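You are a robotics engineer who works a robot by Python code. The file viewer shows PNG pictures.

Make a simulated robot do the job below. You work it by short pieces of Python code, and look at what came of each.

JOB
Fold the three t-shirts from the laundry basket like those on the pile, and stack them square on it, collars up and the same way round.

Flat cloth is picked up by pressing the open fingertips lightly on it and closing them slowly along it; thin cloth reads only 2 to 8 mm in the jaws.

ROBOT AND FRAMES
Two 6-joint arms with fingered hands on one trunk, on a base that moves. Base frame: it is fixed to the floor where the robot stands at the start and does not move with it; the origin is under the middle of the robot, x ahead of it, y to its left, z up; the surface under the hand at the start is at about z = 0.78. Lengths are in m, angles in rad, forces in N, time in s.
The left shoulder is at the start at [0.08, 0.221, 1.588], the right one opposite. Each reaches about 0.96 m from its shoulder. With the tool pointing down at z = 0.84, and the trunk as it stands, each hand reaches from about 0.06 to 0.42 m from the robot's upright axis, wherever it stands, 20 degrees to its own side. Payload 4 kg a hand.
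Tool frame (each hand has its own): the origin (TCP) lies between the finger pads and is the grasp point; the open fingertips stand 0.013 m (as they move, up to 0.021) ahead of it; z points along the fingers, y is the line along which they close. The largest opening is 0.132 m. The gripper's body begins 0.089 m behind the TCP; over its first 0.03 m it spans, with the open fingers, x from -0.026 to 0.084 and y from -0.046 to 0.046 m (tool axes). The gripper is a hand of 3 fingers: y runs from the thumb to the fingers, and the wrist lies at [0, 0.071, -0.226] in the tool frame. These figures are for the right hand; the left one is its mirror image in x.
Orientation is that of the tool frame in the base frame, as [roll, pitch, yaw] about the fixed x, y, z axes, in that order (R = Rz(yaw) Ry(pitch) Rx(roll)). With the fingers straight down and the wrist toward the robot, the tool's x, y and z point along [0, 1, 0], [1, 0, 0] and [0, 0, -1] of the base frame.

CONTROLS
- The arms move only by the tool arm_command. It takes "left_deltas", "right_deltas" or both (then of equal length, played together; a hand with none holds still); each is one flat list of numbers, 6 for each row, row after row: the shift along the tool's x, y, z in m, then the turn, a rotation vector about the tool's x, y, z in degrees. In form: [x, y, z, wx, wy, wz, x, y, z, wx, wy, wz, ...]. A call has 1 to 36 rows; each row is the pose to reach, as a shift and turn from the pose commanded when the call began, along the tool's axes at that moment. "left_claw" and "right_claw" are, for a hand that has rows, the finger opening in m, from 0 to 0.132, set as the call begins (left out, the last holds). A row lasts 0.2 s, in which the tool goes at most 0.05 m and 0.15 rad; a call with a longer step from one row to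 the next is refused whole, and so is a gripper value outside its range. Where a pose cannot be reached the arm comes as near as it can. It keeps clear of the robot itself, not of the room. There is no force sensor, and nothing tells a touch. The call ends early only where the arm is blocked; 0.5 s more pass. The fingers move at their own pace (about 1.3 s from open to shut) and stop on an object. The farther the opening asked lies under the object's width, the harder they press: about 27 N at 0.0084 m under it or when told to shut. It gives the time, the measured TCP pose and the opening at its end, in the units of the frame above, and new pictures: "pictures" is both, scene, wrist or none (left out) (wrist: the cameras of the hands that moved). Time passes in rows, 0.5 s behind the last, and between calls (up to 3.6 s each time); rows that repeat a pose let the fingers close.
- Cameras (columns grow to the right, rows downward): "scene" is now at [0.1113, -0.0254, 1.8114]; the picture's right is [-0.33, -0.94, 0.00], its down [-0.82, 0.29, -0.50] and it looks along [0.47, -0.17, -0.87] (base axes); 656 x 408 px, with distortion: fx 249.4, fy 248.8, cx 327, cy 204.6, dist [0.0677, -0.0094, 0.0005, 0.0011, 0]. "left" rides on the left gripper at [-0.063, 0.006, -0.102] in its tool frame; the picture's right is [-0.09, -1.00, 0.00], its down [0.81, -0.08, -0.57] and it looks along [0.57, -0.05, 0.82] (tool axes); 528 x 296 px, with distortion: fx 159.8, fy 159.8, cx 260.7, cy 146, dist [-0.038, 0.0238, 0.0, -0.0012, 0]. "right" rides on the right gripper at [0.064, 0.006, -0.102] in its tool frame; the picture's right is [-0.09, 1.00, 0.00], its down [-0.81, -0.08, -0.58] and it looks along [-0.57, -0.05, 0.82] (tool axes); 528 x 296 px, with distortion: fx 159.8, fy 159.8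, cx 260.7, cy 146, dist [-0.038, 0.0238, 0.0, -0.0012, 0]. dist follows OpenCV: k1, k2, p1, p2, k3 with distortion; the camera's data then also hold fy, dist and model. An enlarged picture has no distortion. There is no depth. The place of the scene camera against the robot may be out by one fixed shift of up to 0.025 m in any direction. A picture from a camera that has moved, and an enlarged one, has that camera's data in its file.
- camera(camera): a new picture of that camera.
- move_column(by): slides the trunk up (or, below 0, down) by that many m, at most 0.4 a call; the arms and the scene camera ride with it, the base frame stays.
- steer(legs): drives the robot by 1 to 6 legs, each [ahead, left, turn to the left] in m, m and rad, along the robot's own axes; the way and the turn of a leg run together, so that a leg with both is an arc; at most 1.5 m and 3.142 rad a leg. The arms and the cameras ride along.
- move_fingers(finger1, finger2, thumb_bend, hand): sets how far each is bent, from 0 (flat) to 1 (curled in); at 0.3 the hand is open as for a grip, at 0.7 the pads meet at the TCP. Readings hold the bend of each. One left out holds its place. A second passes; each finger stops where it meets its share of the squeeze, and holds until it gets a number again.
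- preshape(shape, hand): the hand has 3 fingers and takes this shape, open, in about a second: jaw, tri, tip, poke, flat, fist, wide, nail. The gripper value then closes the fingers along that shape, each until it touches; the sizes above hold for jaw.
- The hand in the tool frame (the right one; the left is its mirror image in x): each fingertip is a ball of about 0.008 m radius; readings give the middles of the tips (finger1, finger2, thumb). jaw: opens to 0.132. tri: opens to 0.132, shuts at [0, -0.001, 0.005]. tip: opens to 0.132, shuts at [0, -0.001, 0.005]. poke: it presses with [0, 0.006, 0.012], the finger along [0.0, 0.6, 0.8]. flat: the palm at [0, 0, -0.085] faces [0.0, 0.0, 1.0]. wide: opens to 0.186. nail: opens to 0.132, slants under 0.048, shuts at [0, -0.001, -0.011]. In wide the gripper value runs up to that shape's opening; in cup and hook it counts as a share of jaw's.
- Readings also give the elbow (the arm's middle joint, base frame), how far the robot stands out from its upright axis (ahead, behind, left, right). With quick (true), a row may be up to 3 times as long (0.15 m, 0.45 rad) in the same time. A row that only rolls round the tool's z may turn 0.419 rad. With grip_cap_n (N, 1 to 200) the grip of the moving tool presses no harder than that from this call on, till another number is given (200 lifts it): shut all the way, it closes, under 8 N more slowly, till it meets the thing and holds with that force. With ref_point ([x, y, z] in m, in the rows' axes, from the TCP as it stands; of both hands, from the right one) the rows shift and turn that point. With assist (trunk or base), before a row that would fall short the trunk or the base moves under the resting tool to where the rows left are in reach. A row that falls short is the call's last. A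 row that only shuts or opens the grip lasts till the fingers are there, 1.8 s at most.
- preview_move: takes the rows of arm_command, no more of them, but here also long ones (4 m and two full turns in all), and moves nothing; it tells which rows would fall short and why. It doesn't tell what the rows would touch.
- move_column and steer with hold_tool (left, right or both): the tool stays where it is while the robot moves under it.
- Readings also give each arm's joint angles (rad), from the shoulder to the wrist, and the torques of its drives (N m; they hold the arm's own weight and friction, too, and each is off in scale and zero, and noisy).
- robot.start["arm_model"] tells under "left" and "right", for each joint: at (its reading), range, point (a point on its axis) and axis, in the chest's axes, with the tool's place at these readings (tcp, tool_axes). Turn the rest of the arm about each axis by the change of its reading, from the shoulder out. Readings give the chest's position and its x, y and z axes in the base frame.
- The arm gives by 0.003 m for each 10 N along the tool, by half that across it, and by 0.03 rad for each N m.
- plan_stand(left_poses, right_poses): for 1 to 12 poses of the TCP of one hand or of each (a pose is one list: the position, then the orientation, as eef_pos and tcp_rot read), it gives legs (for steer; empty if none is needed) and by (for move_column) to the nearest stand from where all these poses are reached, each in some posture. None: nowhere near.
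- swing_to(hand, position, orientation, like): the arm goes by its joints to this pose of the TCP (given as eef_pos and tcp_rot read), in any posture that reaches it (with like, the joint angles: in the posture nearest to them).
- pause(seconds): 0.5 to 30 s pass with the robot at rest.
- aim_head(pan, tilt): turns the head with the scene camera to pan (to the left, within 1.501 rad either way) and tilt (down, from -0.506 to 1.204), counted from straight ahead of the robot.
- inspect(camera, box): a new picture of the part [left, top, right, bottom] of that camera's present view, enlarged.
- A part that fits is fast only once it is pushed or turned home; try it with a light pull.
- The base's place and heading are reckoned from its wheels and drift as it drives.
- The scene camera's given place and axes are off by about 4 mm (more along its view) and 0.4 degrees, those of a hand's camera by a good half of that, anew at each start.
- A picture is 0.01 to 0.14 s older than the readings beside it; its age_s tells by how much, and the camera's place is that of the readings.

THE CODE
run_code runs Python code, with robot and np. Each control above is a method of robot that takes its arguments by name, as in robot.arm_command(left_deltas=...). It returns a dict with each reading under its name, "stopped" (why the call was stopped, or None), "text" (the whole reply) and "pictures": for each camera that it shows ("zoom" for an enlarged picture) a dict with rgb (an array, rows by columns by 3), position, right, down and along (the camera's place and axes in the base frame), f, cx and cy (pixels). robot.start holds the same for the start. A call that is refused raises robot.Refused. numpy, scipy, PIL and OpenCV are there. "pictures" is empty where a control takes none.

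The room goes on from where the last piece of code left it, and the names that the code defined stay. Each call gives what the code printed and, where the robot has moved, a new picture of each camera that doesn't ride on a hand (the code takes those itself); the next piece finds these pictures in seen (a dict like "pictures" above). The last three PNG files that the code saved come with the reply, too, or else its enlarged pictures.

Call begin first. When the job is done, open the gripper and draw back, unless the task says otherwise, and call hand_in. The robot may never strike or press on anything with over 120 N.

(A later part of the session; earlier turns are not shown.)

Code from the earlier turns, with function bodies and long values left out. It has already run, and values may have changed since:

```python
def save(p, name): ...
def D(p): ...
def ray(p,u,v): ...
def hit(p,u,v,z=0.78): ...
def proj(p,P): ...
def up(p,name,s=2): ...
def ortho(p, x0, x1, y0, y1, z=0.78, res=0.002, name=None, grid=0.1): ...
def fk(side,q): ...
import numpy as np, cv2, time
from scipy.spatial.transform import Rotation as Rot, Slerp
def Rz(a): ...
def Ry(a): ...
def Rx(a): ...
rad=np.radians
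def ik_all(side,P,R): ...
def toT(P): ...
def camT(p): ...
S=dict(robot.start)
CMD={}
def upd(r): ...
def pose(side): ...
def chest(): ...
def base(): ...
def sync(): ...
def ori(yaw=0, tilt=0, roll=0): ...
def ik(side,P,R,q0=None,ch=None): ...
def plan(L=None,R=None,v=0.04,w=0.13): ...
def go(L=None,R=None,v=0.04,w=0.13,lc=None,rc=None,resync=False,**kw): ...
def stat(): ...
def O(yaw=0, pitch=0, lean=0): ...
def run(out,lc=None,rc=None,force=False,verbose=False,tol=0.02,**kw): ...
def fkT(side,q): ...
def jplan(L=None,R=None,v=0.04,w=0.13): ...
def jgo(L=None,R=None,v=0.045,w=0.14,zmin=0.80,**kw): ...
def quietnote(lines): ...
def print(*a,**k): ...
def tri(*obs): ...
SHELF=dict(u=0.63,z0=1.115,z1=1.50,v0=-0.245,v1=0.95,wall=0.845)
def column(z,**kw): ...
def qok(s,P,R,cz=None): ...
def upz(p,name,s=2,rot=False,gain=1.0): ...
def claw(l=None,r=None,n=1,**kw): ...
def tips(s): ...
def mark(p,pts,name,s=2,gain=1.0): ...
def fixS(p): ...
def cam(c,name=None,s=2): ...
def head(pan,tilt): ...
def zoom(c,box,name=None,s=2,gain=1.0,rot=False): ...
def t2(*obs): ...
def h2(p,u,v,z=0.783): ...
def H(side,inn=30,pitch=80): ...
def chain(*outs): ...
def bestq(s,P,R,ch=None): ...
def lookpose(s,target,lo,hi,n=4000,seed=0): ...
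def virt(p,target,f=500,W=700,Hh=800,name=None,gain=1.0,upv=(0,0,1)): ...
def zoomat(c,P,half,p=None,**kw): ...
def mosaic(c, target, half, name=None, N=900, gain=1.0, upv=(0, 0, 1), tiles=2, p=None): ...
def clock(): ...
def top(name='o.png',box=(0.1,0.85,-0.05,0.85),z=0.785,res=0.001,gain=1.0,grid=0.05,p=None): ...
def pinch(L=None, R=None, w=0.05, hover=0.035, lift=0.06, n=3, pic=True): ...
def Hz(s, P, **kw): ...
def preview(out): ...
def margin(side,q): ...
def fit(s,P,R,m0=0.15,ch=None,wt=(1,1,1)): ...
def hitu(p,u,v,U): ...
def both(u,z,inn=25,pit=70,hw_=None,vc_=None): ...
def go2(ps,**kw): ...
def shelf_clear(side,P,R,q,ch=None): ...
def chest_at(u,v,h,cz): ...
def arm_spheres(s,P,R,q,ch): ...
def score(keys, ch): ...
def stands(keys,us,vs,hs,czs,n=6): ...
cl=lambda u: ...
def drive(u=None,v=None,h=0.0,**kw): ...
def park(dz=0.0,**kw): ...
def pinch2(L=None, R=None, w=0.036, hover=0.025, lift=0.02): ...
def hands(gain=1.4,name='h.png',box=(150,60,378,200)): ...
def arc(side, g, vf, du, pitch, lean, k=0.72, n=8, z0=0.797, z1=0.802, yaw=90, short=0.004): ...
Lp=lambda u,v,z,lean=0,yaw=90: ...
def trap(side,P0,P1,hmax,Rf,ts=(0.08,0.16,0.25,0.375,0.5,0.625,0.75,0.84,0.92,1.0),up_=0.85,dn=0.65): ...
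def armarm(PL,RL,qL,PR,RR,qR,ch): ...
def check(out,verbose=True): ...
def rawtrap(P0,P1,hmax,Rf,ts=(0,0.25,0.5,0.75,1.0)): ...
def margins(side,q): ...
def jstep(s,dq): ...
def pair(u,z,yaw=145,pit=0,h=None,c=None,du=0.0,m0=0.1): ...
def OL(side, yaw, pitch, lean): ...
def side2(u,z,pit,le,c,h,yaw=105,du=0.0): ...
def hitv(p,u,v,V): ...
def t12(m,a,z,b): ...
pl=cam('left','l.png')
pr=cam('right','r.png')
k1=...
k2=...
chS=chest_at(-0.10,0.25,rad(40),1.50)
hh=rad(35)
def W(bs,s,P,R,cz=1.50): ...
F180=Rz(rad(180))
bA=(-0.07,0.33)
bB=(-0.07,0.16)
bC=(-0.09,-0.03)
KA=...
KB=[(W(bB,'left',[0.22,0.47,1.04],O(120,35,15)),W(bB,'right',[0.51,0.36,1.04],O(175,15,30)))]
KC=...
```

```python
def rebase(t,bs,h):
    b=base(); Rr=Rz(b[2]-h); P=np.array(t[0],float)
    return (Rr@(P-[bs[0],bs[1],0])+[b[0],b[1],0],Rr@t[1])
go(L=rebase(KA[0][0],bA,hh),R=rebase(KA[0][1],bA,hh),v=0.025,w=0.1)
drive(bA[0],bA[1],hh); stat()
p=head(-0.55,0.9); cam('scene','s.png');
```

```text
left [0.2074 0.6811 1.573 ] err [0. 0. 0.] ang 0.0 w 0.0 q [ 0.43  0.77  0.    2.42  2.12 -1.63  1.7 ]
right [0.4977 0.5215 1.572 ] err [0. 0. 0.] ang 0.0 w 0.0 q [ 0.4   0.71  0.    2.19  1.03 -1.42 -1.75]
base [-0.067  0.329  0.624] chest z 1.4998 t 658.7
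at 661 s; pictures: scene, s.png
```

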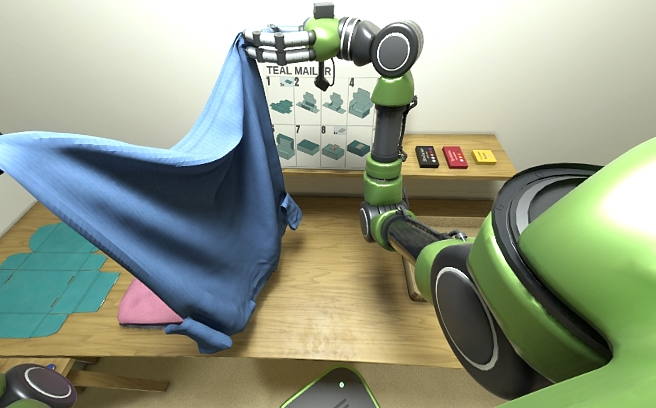

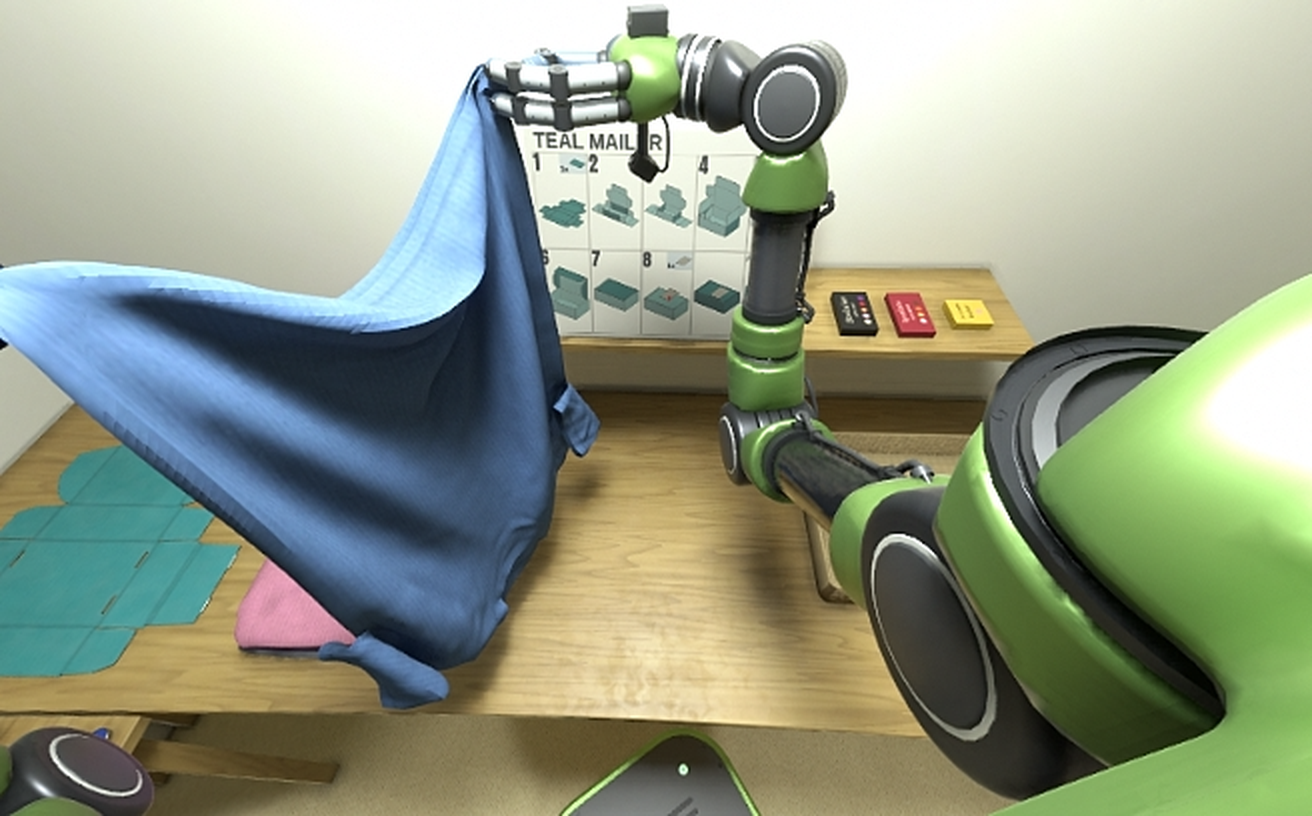

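```python
def mix(a,b,t): return (a[0]+(b[0]-a[0])*t, a[1]@Rot.from_rotvec(Rot.from_matrix(a[1].T@b[1]).as_rotvec()*t).as_matrix())
def rb2(k,bs): return [fit(s,*rebase(t,bs,hh),m0=0.12) for s,t in zip(('left','right'),k)]
k=rb2([mix(KA[0][i],KA[1][i],0.5) for i in (0,1)],bA); go(L=k[0],R=k[1])
drive(bB[0],bB[1],base()[2])
k=rb2(KA[1],bA); k2=rb2([mix(rebase(KA[1][i],bA,hh),rebase(KB[0][i],bB,hh),0.3) for i in (0,1)],base()[:2]) if False else None
go(L=k[0],R=k[1])
drive(bC[0],bC[1],base()[2])
k=rb2(KB[0],bB); k1=rb2(KC[0],bC)
go(L=[k[0],k1[0]],R=[k[1],k1[1]]); stat()
p=head(-0.1,1.0); cam('scene','s.png');
```

```text
left [0.2207 0.275  0.8997] err [ 0.0009  0.     -0.0003] ang 0.002 w 0.0 q [-0.3  -0.24  0.    1.89  0.63 -1.16  1.7 ]
right [0.5414 0.2292 0.9007] err [ 0.0009 -0.0011  0.0007] ang 0.007 w 0.0 q [-0.2   0.23  0.    1.31 -0.77 -0.86 -1.79]
base [-0.095 -0.03   0.627] chest z 1.4995 t 677.7
at 680 s; pictures: scene, s.png
```

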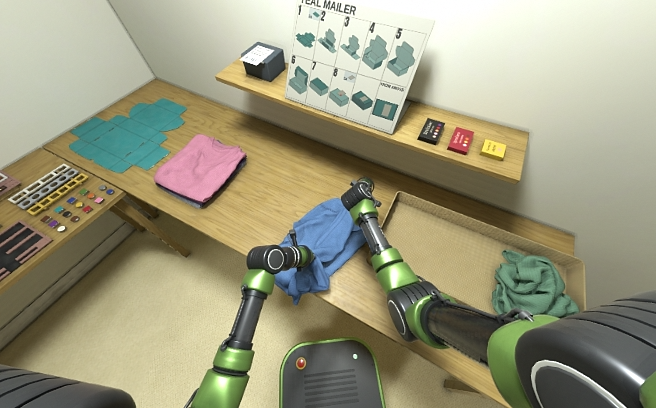

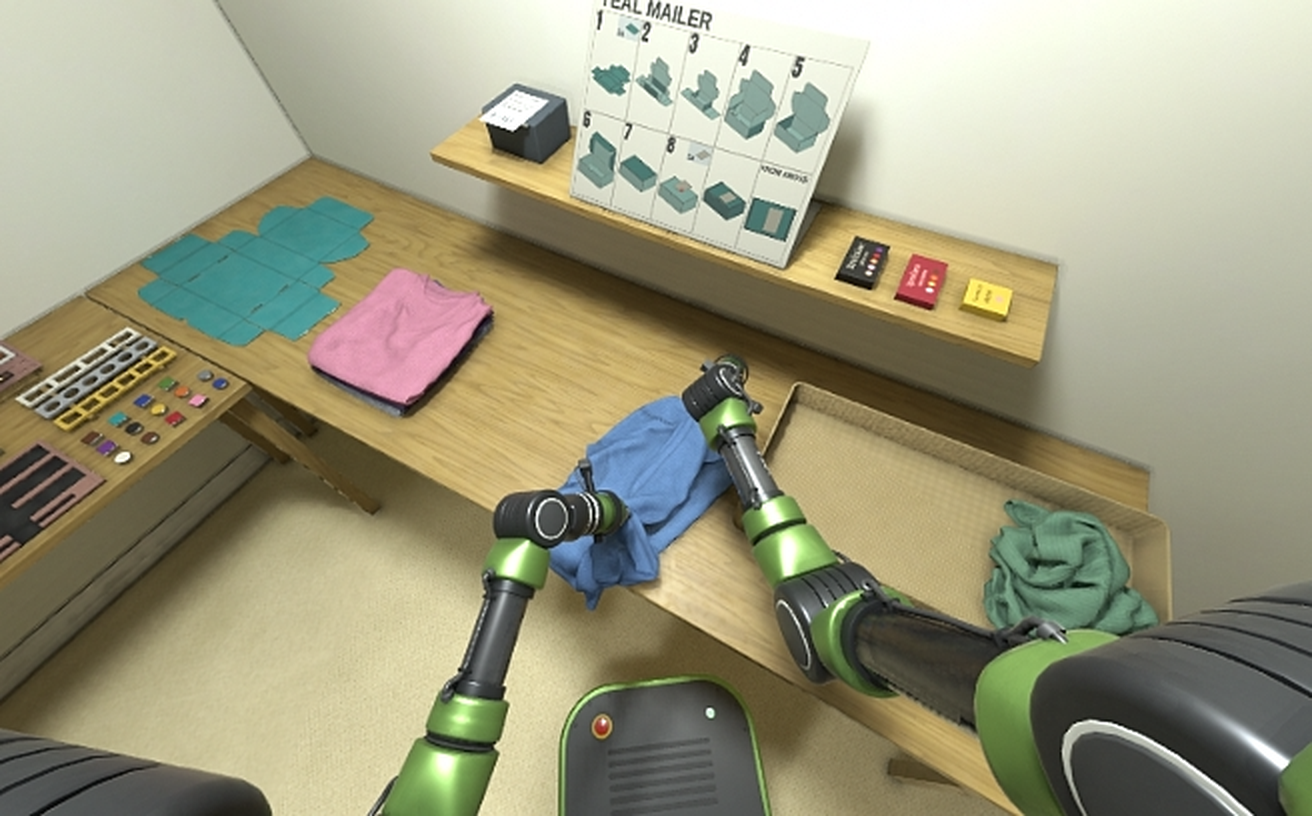

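```python
zs=zoom('scene',[255,165,410,315],'zs.png',gain=1.3)
cam('left','l.png'); cam('right','r.png');
```

```text
at 682 s; pictures: zs.png, l.png, r.png
```

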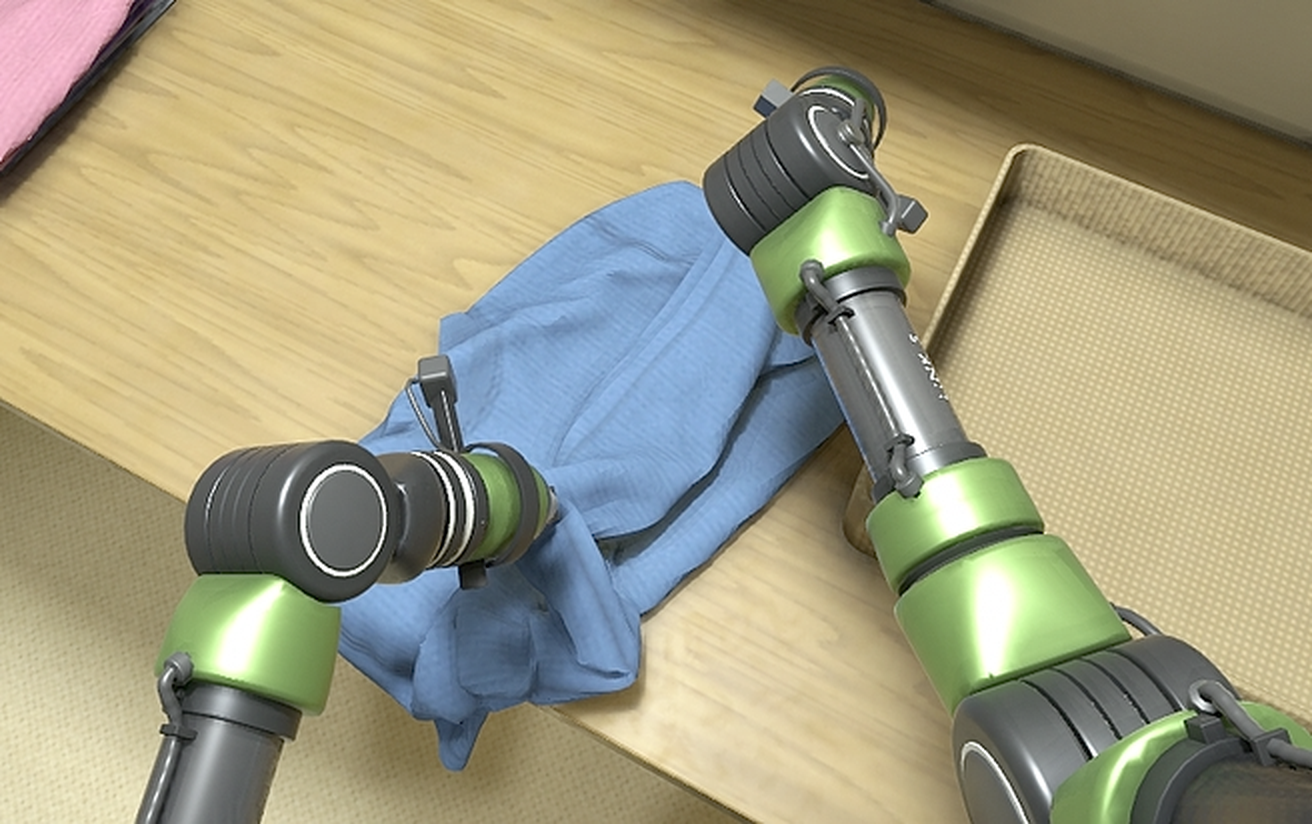

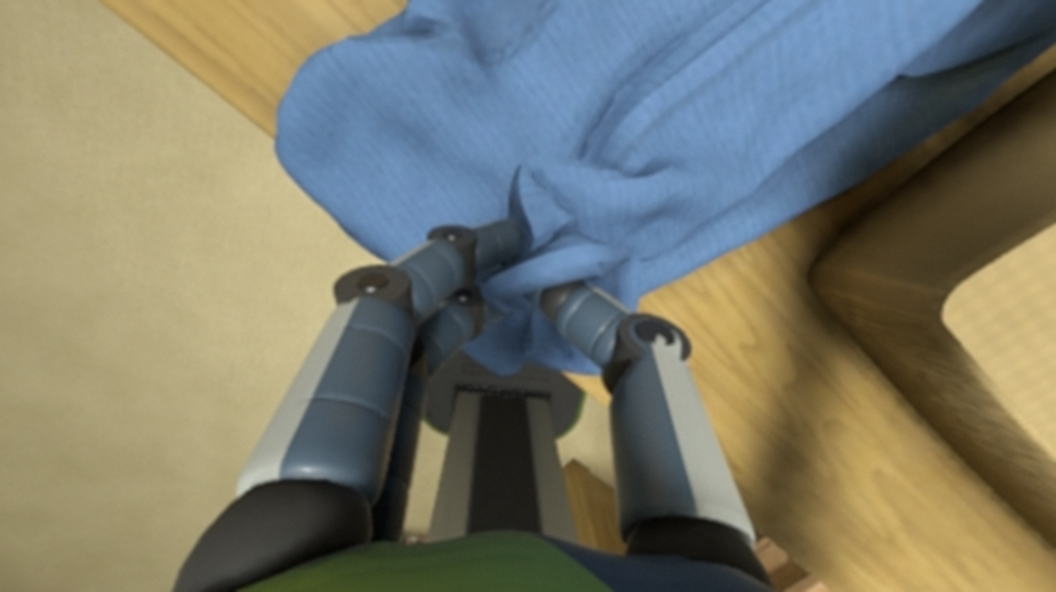

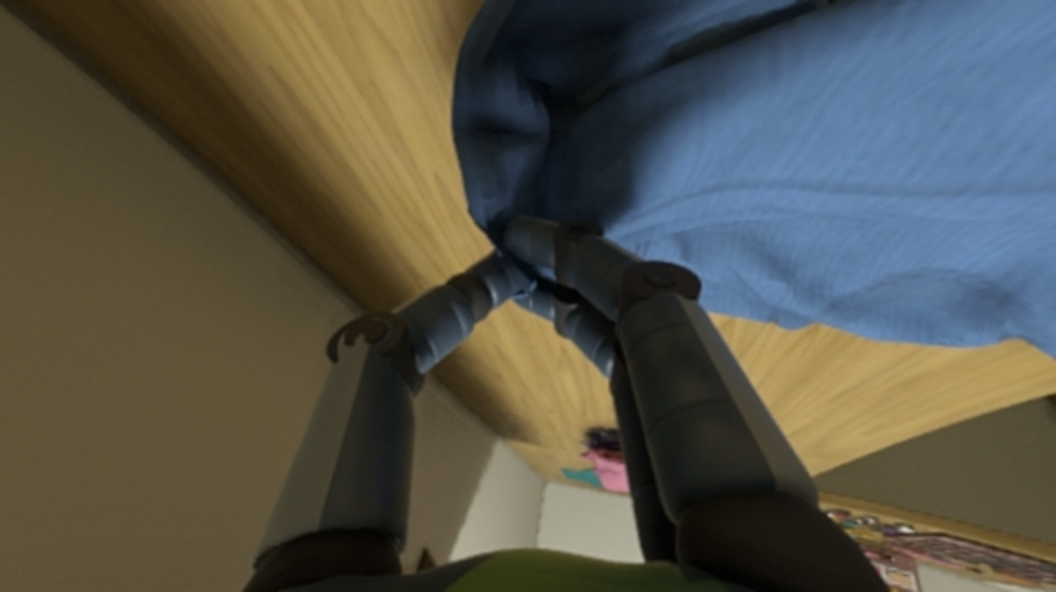

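```python
drive(-0.08,-0.10,base()[2])
Lk=[fit('left',[0.25,0.16,0.86],O(130,12,5)),fit('left',[0.26,0.09,0.812],O(130,10,5))]
Rk=[fit('right',[0.59,0.16,0.86],O(175,18,10)),fit('right',[0.625,0.14,0.812],O(175,20,5))]
go(L=Lk,R=Rk,v=0.025,verbose=True)
claw(0.04,0.04,n=2); 
go(L=(Lk[-1][0]+[-0.01,-0.03,0.05],None),R=(Rk[-1][0]+[0.0,-0.01,0.05],None),v=0.02)
stat(); cam('left','l.png'); cam('right','r.png');
```

```text
left: n=7 margin 0.33 (j2, row 0) shelf 0.128 (row 6) jump 0.06 
  right: n=7 margin 0.41 (j3, row 6) shelf 0.015 (row 6) jump 0.19 
  arm-arm 0.106 row 5 
left [0.248  0.0585 0.8637] err [-0.002  -0.0015  0.0017] ang 0.002 w 0.0412 q [-0.73 -0.19  0.    1.75  0.48 -0.94  2.13]
right [0.6246 0.1306 0.8631] err [-0.0004  0.0006  0.0011] ang 0.004 w 0.041 q [-0.13  0.39  0.    0.96 -1.04 -0.75 -1.65]
base [-0.075 -0.099  0.628] chest z 1.4991 t 690.0
at 691 s; pictures: scene, l.png, r.png
```

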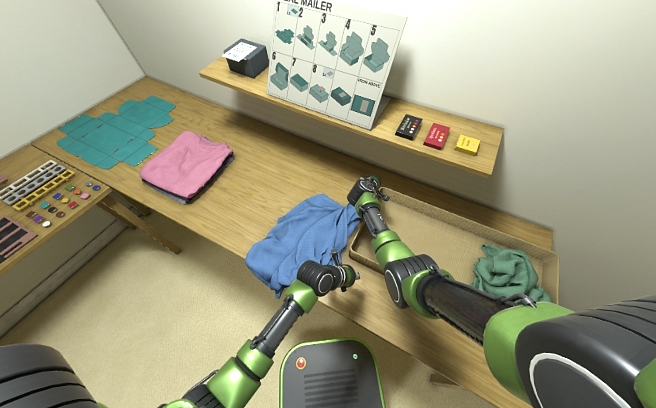

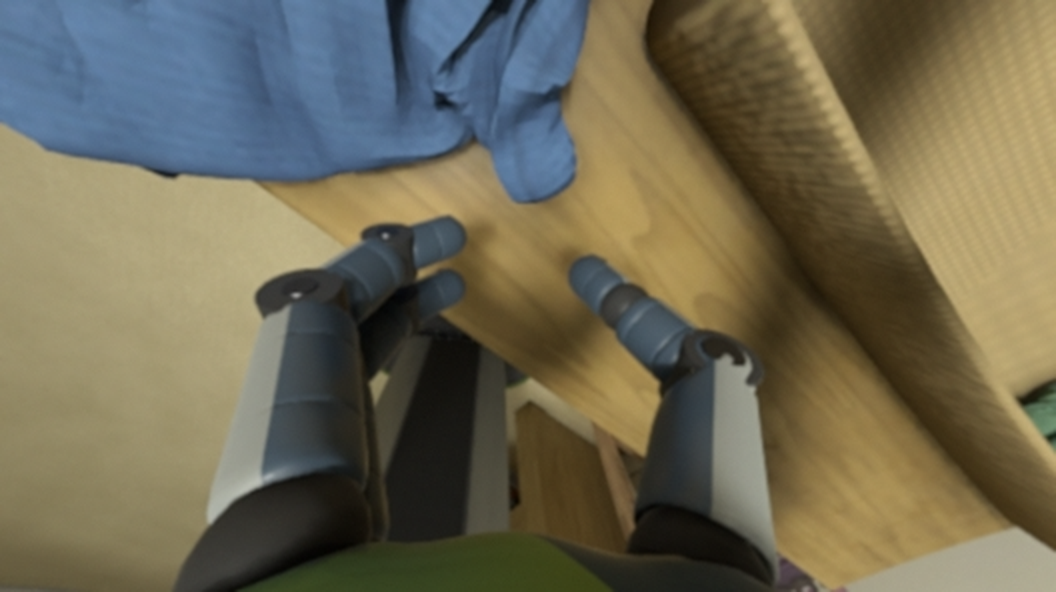

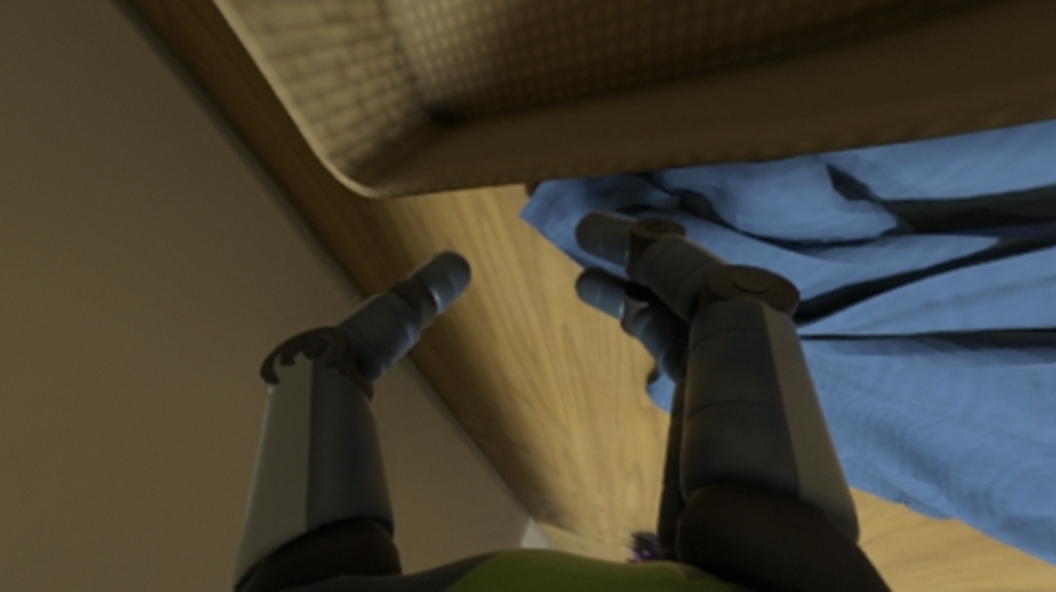

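```python
go(L=([0.22,0.06,0.98],None),R=[([0.53,0.12,0.92],None),([0.42,0.0,1.02],None)])
drive(-0.2,base()[1]+0.1,base()[2])
park(); 
drive(-0.2,0.30,0.0); drive(-0.08,0.30,rad(-35)); stat()
p=head(0.3,1.1); top('o.png',box=(0.05,0.75,-0.05,0.55),gain=1.3);
```

```text
left [0.5418 0.4608 1.0815] err [0. 0. 0.] ang 0.0 w 0.0412 q [ 1.18 -0.13  0.    2.07  1.14 -1.87  0.58]
right [-0.049  -0.339   1.0777] err [0. 0. 0.] ang 0.0 w 0.041 q [ 1.18 -0.14  0.    2.07  1.14 -1.87  0.57]
base [-0.074  0.298 -0.633] chest z 1.4986 t 709.9
at 711 s; pictures: scene, o.png
```

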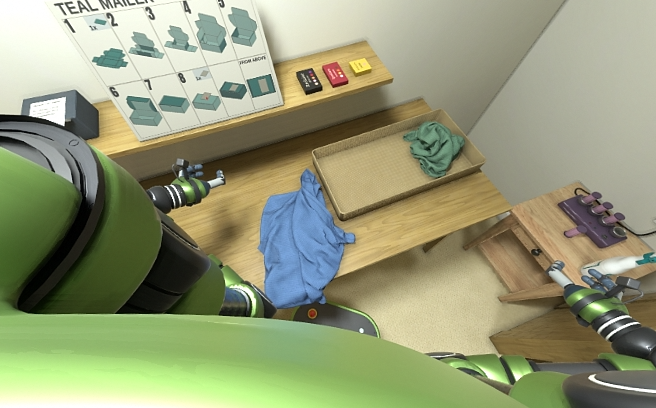

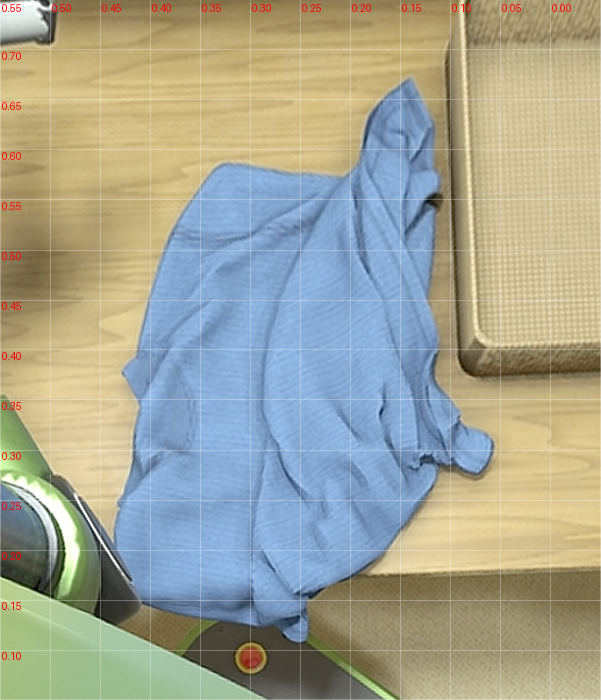

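```python
top('o.png',box=(0.22,0.42,0.02,0.24),z=0.787,res=0.00025,gain=1.2,grid=0.02);
top('o2.png',box=(0.50,0.70,0.05,0.27),z=0.787,res=0.00025,gain=1.3,grid=0.02);
```

```text
at 711 s; pictures: o.png, o2.png
```

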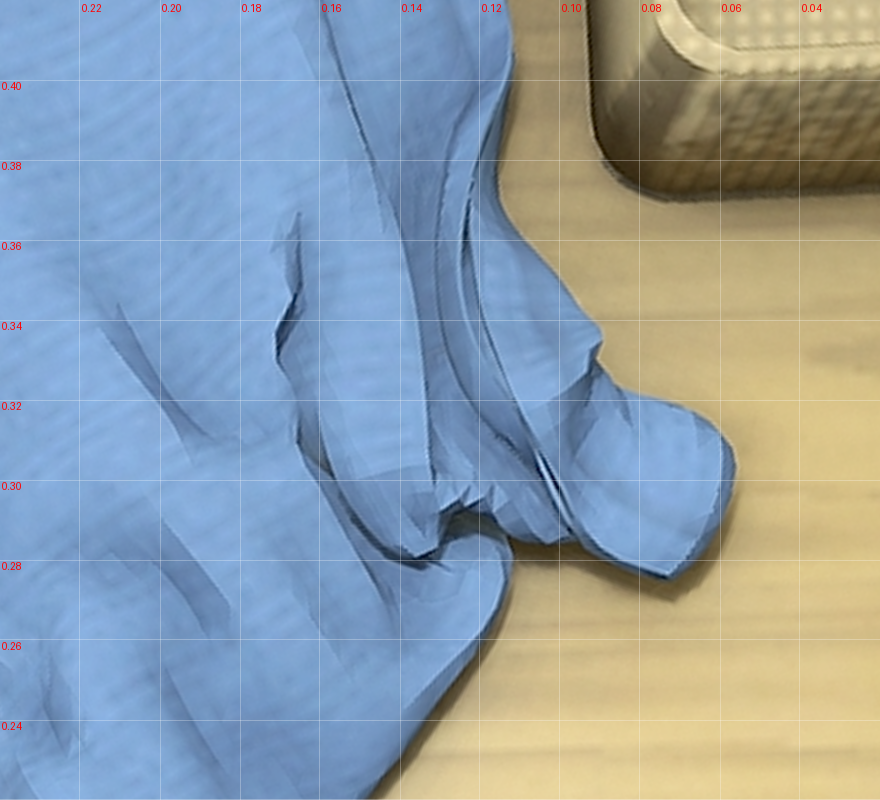

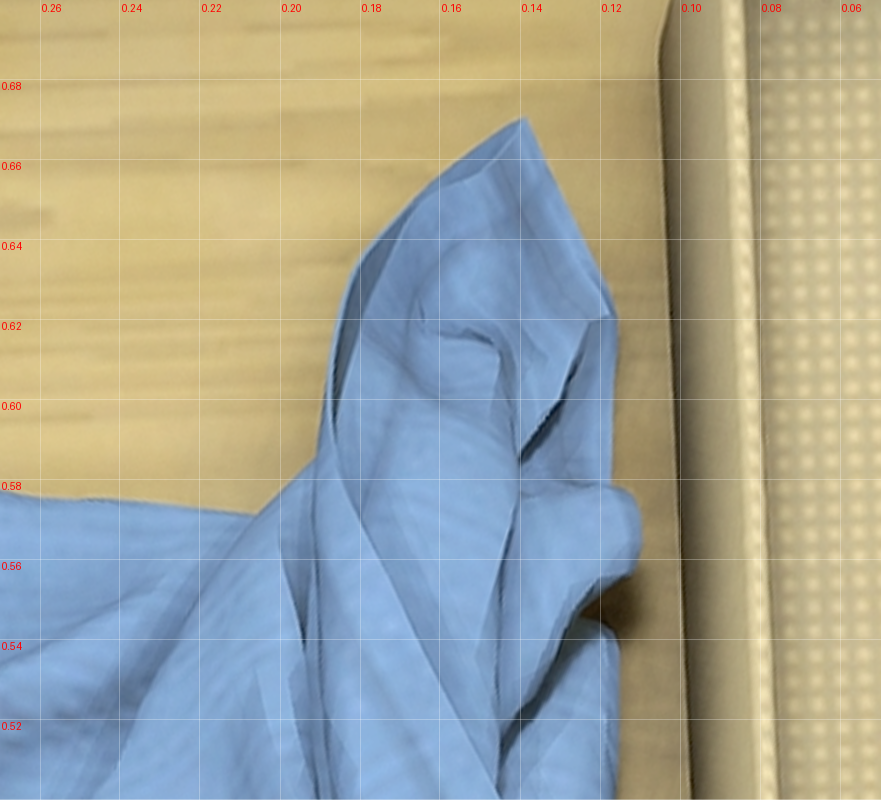

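```python
gB=np.array([0.646,0.147,0.7955]); RB=O(10,14,-14)
gA=np.array([0.297,0.080,0.7950]); RA=O(-120,10,-5)
print(score([((gB+[0.018,0,0],RB),(gA,RA))],chest()))
for cz in (1.36,1.42,1.5): print(cz,score([((gB+[0.018,0,0],RB),(gA,RA))],chest_at(*base(),cz)))
```

```text
(-9, -9, -9)
1.36 (np.float64(0.2149728520855001), np.float64(0.026453883274264345), np.float64(0.18169606203088962))
1.42 (np.float64(0.12394395778469963), np.float64(0.02366353110666075), np.float64(0.2314692802596039))
1.5 (-9, -9, -9)
at 711 s; pictures: none, as the robot has not moved
```

```python
jgo(L=fit('left',[0.44,0.28,1.10],O(30,35,-15)),R=fit('right',[0.20,-0.08,1.10],O(-120,30,-5)))
column(1.38)
go(L=[([0.56,0.17,0.90],RB),(gB+[0.018,0,0.055],RB)],R=[([0.27,0.04,0.93],RA),(gA+[-0.009,-0.016,0.055],RA)],lc=0.04,rc=0.04,verbose=True)
pl=cam('left'); pr=cam('right')
mark(pl,[gB*[1,1,0]+[0,0,0.786],[0.668,0.139,0.786]],'l.png',gain=1.6); mark(pr,[gA*[1,1,0]+[0,0,0.786],[0.277,0.073,0.786]],'r.png',gain=1.4);
```

```text
left: n=9 margin -0.14 (j5, row 5) shelf -0.038 (row 7) jump 0.26 BAD
  right: n=9 margin 0.26 (j5, row 0) shelf 0.081 (row 8) jump 0.10 
Traceback (most recent call last):
  File "code157", line 3, in <module>
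    go(L=[([0.56,0.17,0.90],RB),(gB+[0.018,0,0.055],RB)],R=[([0.27,0.04,0.93],RA),(gA+[-0.009,-0.016,0.055],RA)],lc=0.04,rc=0.04,verbose=True)
    ~~^^^^^^^^^^^^^^^^^^^^^^^^^^^^^^^^^^^^^^^^^^^^^^^^^^^^^^^^^^^^^^^^^^^^^^^^^^^^^^^^^^^^^^^^^^^^^^^^^^^^^^^^^^^^^^^^^^^^^^^^^^^^^^^^^^^^^^^^
  File "code6", line 94, in go
    return run(plan(L,R,v,w),lc,rc,**kw)
  File "code9", line 3, in run
    if not check(out,verbose) and not force: raise RuntimeError('path check failed')
                                             ^^^^^^^^^^^^^^^^^^^^^^^^^^^^^^^^^^^^^^^
RuntimeError: path check failed
at 716 s; pictures: scene
```

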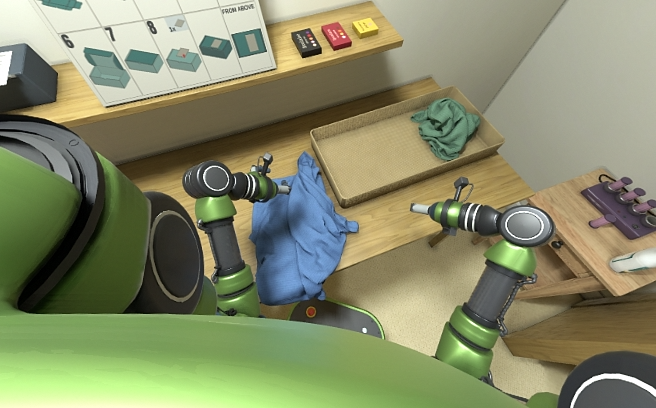

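```python
ps=cam('scene','s.png')
print(SHELF)
for yaw,pit,le in ((10,14,-14),(20,18,-14),(30,18,-18),(170,8,-10),(160,8,-10)):
    R=O(yaw,pit,le); o=[]
    for dz in (0,0.03,0.055):
        P=gB+[0.018,0,dz]; q,m=bestq('left',P,R); o.append((round(m,2),round(shelf_clear('left',P,R,q),3),round(q[6],2)))
    print(yaw,pit,le,o)
```

```text
{'u': 0.63, 'z0': 1.115, 'z1': 1.5, 'v0': -0.245, 'v1': 0.95, 'wall': 0.845}
10 14 -14 [(np.float64(0.3), np.float64(0.034), np.float64(0.46)), (np.float64(0.2), np.float64(0.004), np.float64(0.51)), (np.float64(0.13), np.float64(-0.021), np.float64(0.55))]
20 18 -14 [(np.float64(0.36), np.float64(0.037), np.float64(0.62)), (np.float64(0.28), np.float64(0.007), np.float64(0.67)), (np.float64(0.21), np.float64(-0.018), np.float64(0.71))]
30 18 -18 [(np.float64(0.43), np.float64(0.048), np.float64(0.7)), (np.float64(0.35), np.float64(0.018), np.float64(0.77)), (np.float64(0.29), np.float64(-0.007), np.float64(0.82))]
170 8 -10 [(np.float64(0.34), np.float64(0.069), np.float64(-2.66)), (np.float64(0.31), np.float64(0.045), np.float64(-2.69)), (np.float64(0.29), np.float64(0.027), np.float64(-2.71))]
160 8 -10 [(np.float64(0.04), np.float64(0.069), np.float64(-2.96)), (np.float64(0.04), np.float64(0.044), np.float64(-2.97)), (np.float64(0.03), np.float64(0.026), np.float64(-2.97))]
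at 716 s; pictures: s.png
```

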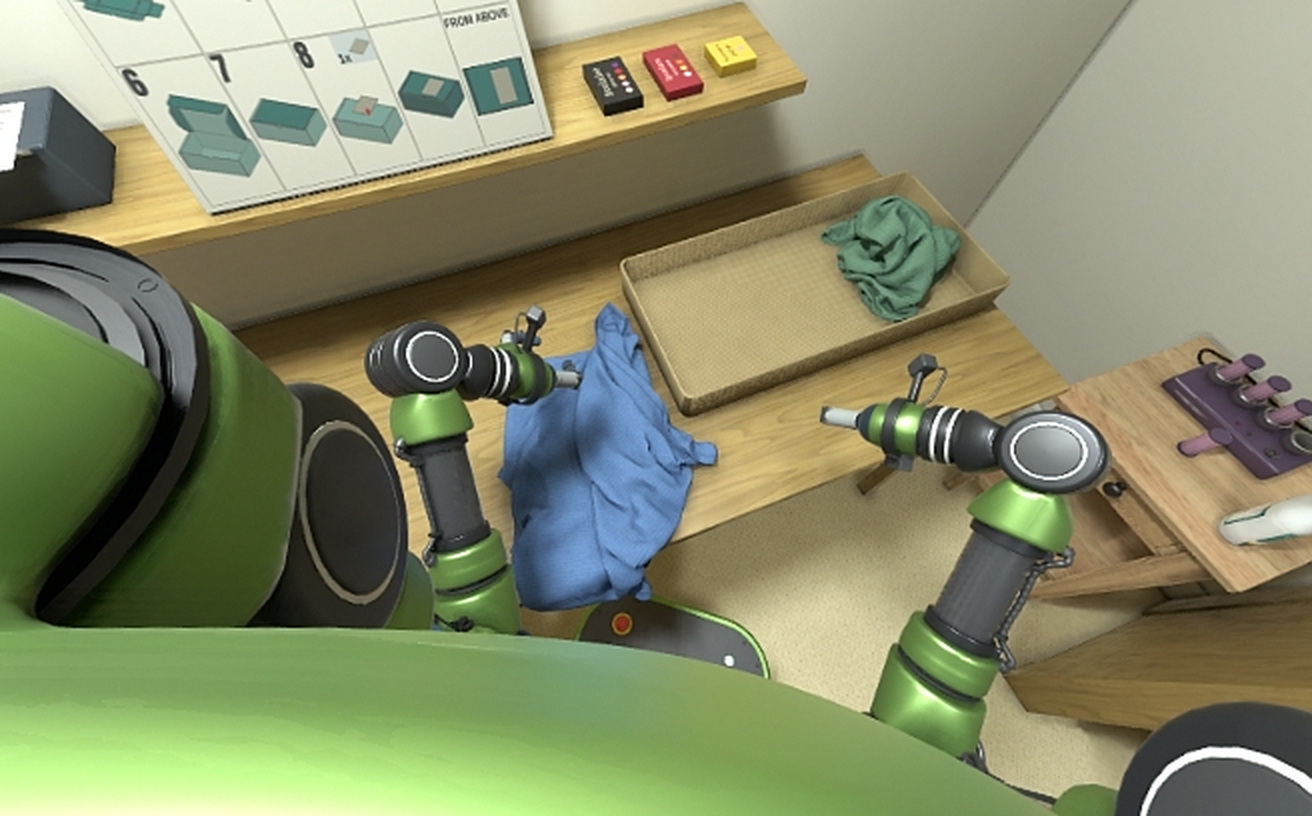

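```python
for px in ((150,241),(500,158),(806,79)): print('shelf',hit(ps,px[0]/2,px[1]/2,1.142).round(3))
for px in ((700,533),(1070,385)): print('front',hit(ps,px[0]/2,px[1]/2,0.78).round(3))
RB=O(18,14,-22)
for dz in (0,0.03,0.05):
    P=gB+[0.018,0,dz]; q,m=bestq('left',P,RB); print(round(m,2),round(shelf_clear('left',P,RB,q),3))
print(RB.round(2))
o=plan(L=[fit('left',[0.50,0.25,0.90],RB),([0.58,0.22,0.845],RB),(gB+[0.012,0.05,0.033],RB),(gB+[0.018,0.005,0.033],RB)],R=[([0.27,0.04,0.93],RA),(gA+[-0.009,-0.016,0.055],RA)],v=[0.04,0.03,0.02,0.02],w=0.13)
print(check(o))
```

```text
Traceback (most recent call last):
  File "code159", line 1, in <module>
    for px in ((150,241),(500,158),(806,79)): print('shelf',hit(ps,px[0]/2,px[1]/2,1.142).round(3))
                                                            ~~~^^^^^^^^^^^^^^^^^^^^^^^^^^
  File "code2", line 14, in hit
    d=ray(p,u,v); o=np.array(p['position'])
  File "code2", line 10, in ray
    n=cv2.undistortPointsIter(np.array([[[u,v]]],float),K(p),D(p),None,None,(cv2.TERM_CRITERIA_COUNT|cv2.TERM_CRITERIA_EPS,50,1e-9))[0,0]
                                                        ~^^^
TypeError: 'list' object is not callable
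at 716 s; pictures: none, as the robot has not moved
```

```python
import linecache
def K(p):
    return np.array([[p['f'],0,p['cx']],[0,p.get('fy',p['f']),p['cy']],[0,0,1.]])
import types
FUN={k_:v_ for k_,v_ in globals().items() if isinstance(v_,types.FunctionType) and not k_.startswith('_')}
def refun():
    for k_,v_ in FUN.items():
        if not callable(globals().get(k_)): globals()[k_]=v_; print('restored',k_)
print(sorted(FUN))
for px in ((150,241),(500,158),(806,79)): print('shelf',hit(ps,px[0]/2,px[1]/2,1.142).round(3))
for px in ((700,533),(1070,385)): print('front',hit(ps,px[0]/2,px[1]/2,0.78).round(3))
RB=O(18,14,-22)
for dz in (0,0.03,0.05):
    P=gB+[0.018,0,dz]; q,m=bestq('left',P,RB); print(round(m,2),round(shelf_clear('left',P,RB,q),3))
print(RB.round(2))
o=plan(L=[fit('left',[0.50,0.25,0.90],RB),([0.58,0.22,0.845],RB),(gB+[0.012,0.05,0.033],RB),(gB+[0.018,0.005,0.033],RB)],R=[([0.27,0.04,0.93],RA),(gA+[-0.009,-0.016,0.055],RA)],v=[0.04,0.03,0.02,0.02],w=0.13)
print(check(o))
```

```text
['D', 'H', 'Hz', 'K', 'Lp', 'O', 'OL', 'Rx', 'Ry', 'Rz', 'W', 'arc', 'arm_spheres', 'armarm', 'base', 'bestq', 'both', 'cam', 'camT', 'chain', 'check', 'chest', 'chest_at', 'cl', 'claw', 'clock', 'column', 'drive', 'f', 'fit', 'fixS', 'fk', 'fkT', 'go', 'go2', 'h2', 'hands', 'head', 'hit', 'hitu', 'hitv', 'ik', 'ik_all', 'jgo', 'jplan', 'jstep', 'lookpose', 'margin', 'margins', 'mark', 'minimize', 'mix', 'mosaic', 'ori', 'ortho', 'pair', 'park', 'pinch', 'pinch2', 'plan', 'pose', 'preview', 'print', 'proj', 'qok', 'quietnote', 'rawtrap', 'ray', 'rb2', 'rebase', 'run', 'save', 'score', 'shelf_clear', 'side2', 'stands', 'stat', 'sync', 't12', 't2', 'tips', 'toT', 'top', 'trap', 'tri', 'up', 'upd', 'upz', 'virt', 'zoom', 'zoomat']
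shelf [0.64  0.672 1.142]
shelf [0.665 0.264 1.142]
shelf [ 0.681 -0.198  1.142]
front [0.175 0.138 0.78 ]
front [ 0.21  -0.592  0.78 ]
0.34 0.05
0.25 0.02
0.2 -0.0
[[-0.3   0.92  0.24]
 [ 0.85  0.37 -0.36]
 [-0.43  0.1  -0.9 ]]
  left: n=16 margin 0.01 (j5, row 7) shelf 0.007 (row 9) jump 0.17 
  right: n=16 margin 0.27 (j5, row 0) shelf 0.081 (row 7) jump 0.15 
  arm-arm 0.197 row 15 
True
at 716 s; pictures: none, as the robot has not moved
```

```python
run(o,lc=0.04,rc=0.04); stat()
pl=cam('left'); pr=cam('right')
mark(pl,[gB*[1,1,0]+[0,0,0.786],[0.668,0.139,0.786]],'l.png',gain=1.6); mark(pr,[gA*[1,1,0]+[0,0,0.786],[0.277,0.073,0.786]],'r.png',gain=1.4);
```

```text
left [0.6663 0.1531 0.8263] err [ 0.0023  0.0011 -0.0022] ang 0.003 w 0.0412 q [ 0.34  0.59  0.    0.94  0.68 -1.78  0.55]
right [0.2864 0.0637 0.8522] err [-0.0016 -0.0003  0.0022] ang 0.004 w 0.041 q [-0.49 -0.04  0.    1.93  0.59 -1.45  1.93]
base [-0.074  0.298 -0.633] chest z 1.3817 t 720.4
at 720 s; pictures: scene, l.png, r.png
```

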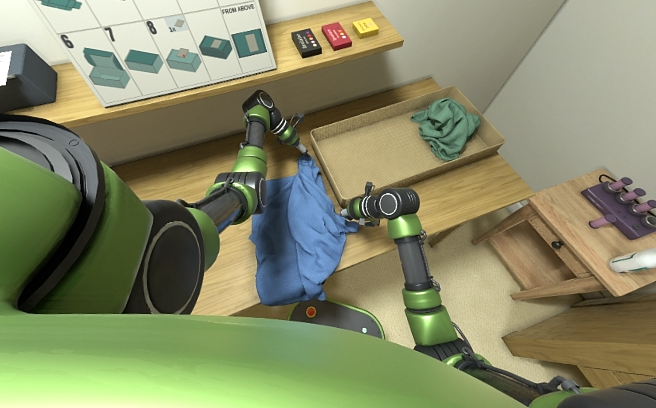

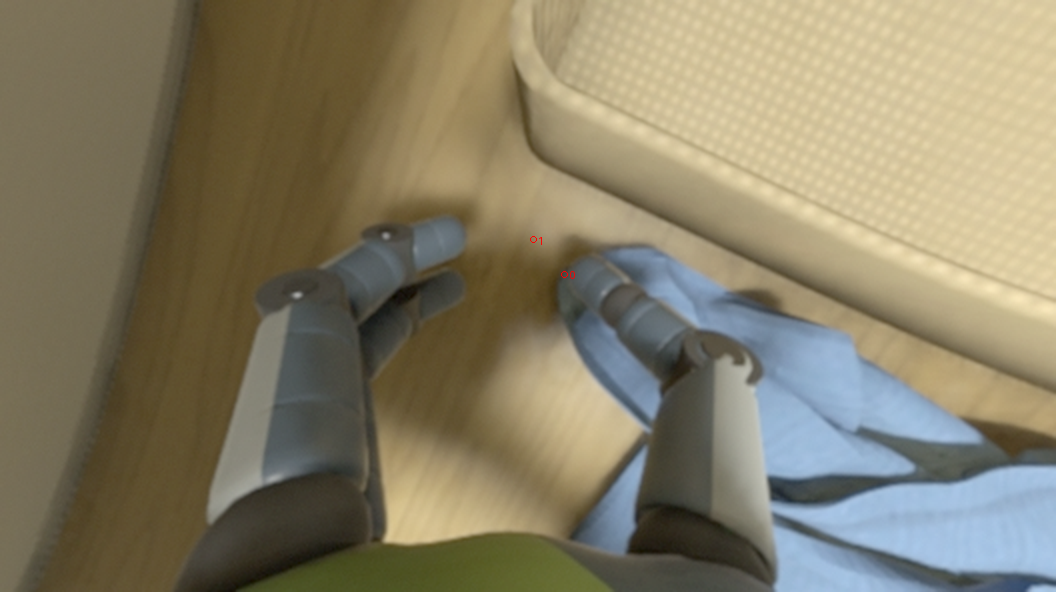

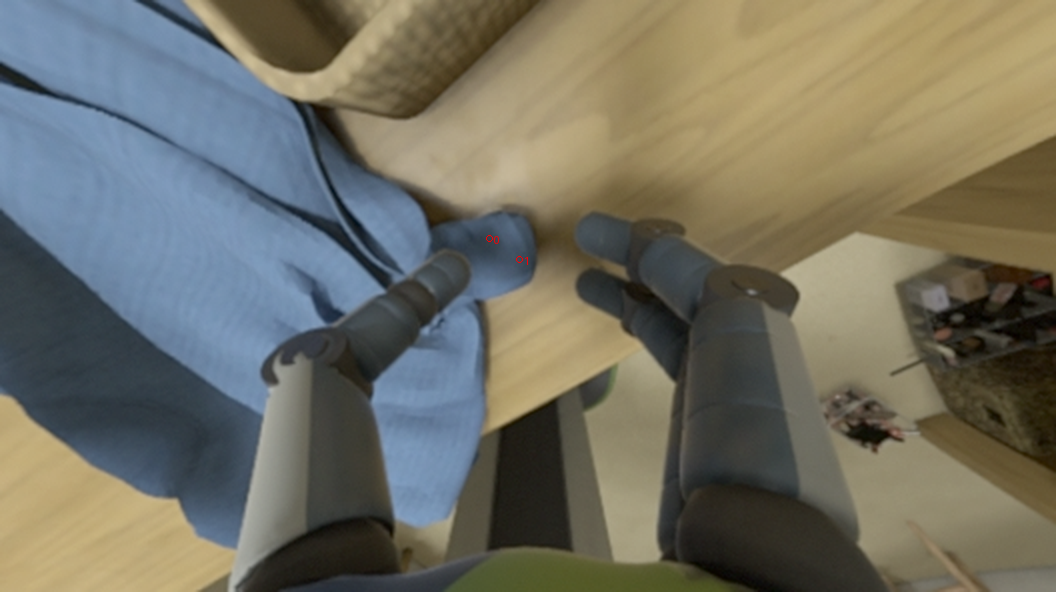

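```python
go(L=(CMD['left'][0]+[0.0,0.0,0.012],None),lc=0.075,rc=0.07,R=(CMD['right'][0]+[0,0,0.01],None),v=0.01); claw(0.075,0.07,n=1)
zl=zoom('left',[220,90,380,220],'zl.png',gain=1.5)
zr=zoom('right',[170,70,310,180],'zr.png',gain=1.4)
zs=zoom('scene',[280,130,380,245],'zs.png',gain=1.3)
```

```text
at 722 s; pictures: scene, zl.png, zr.png, zs.png
```

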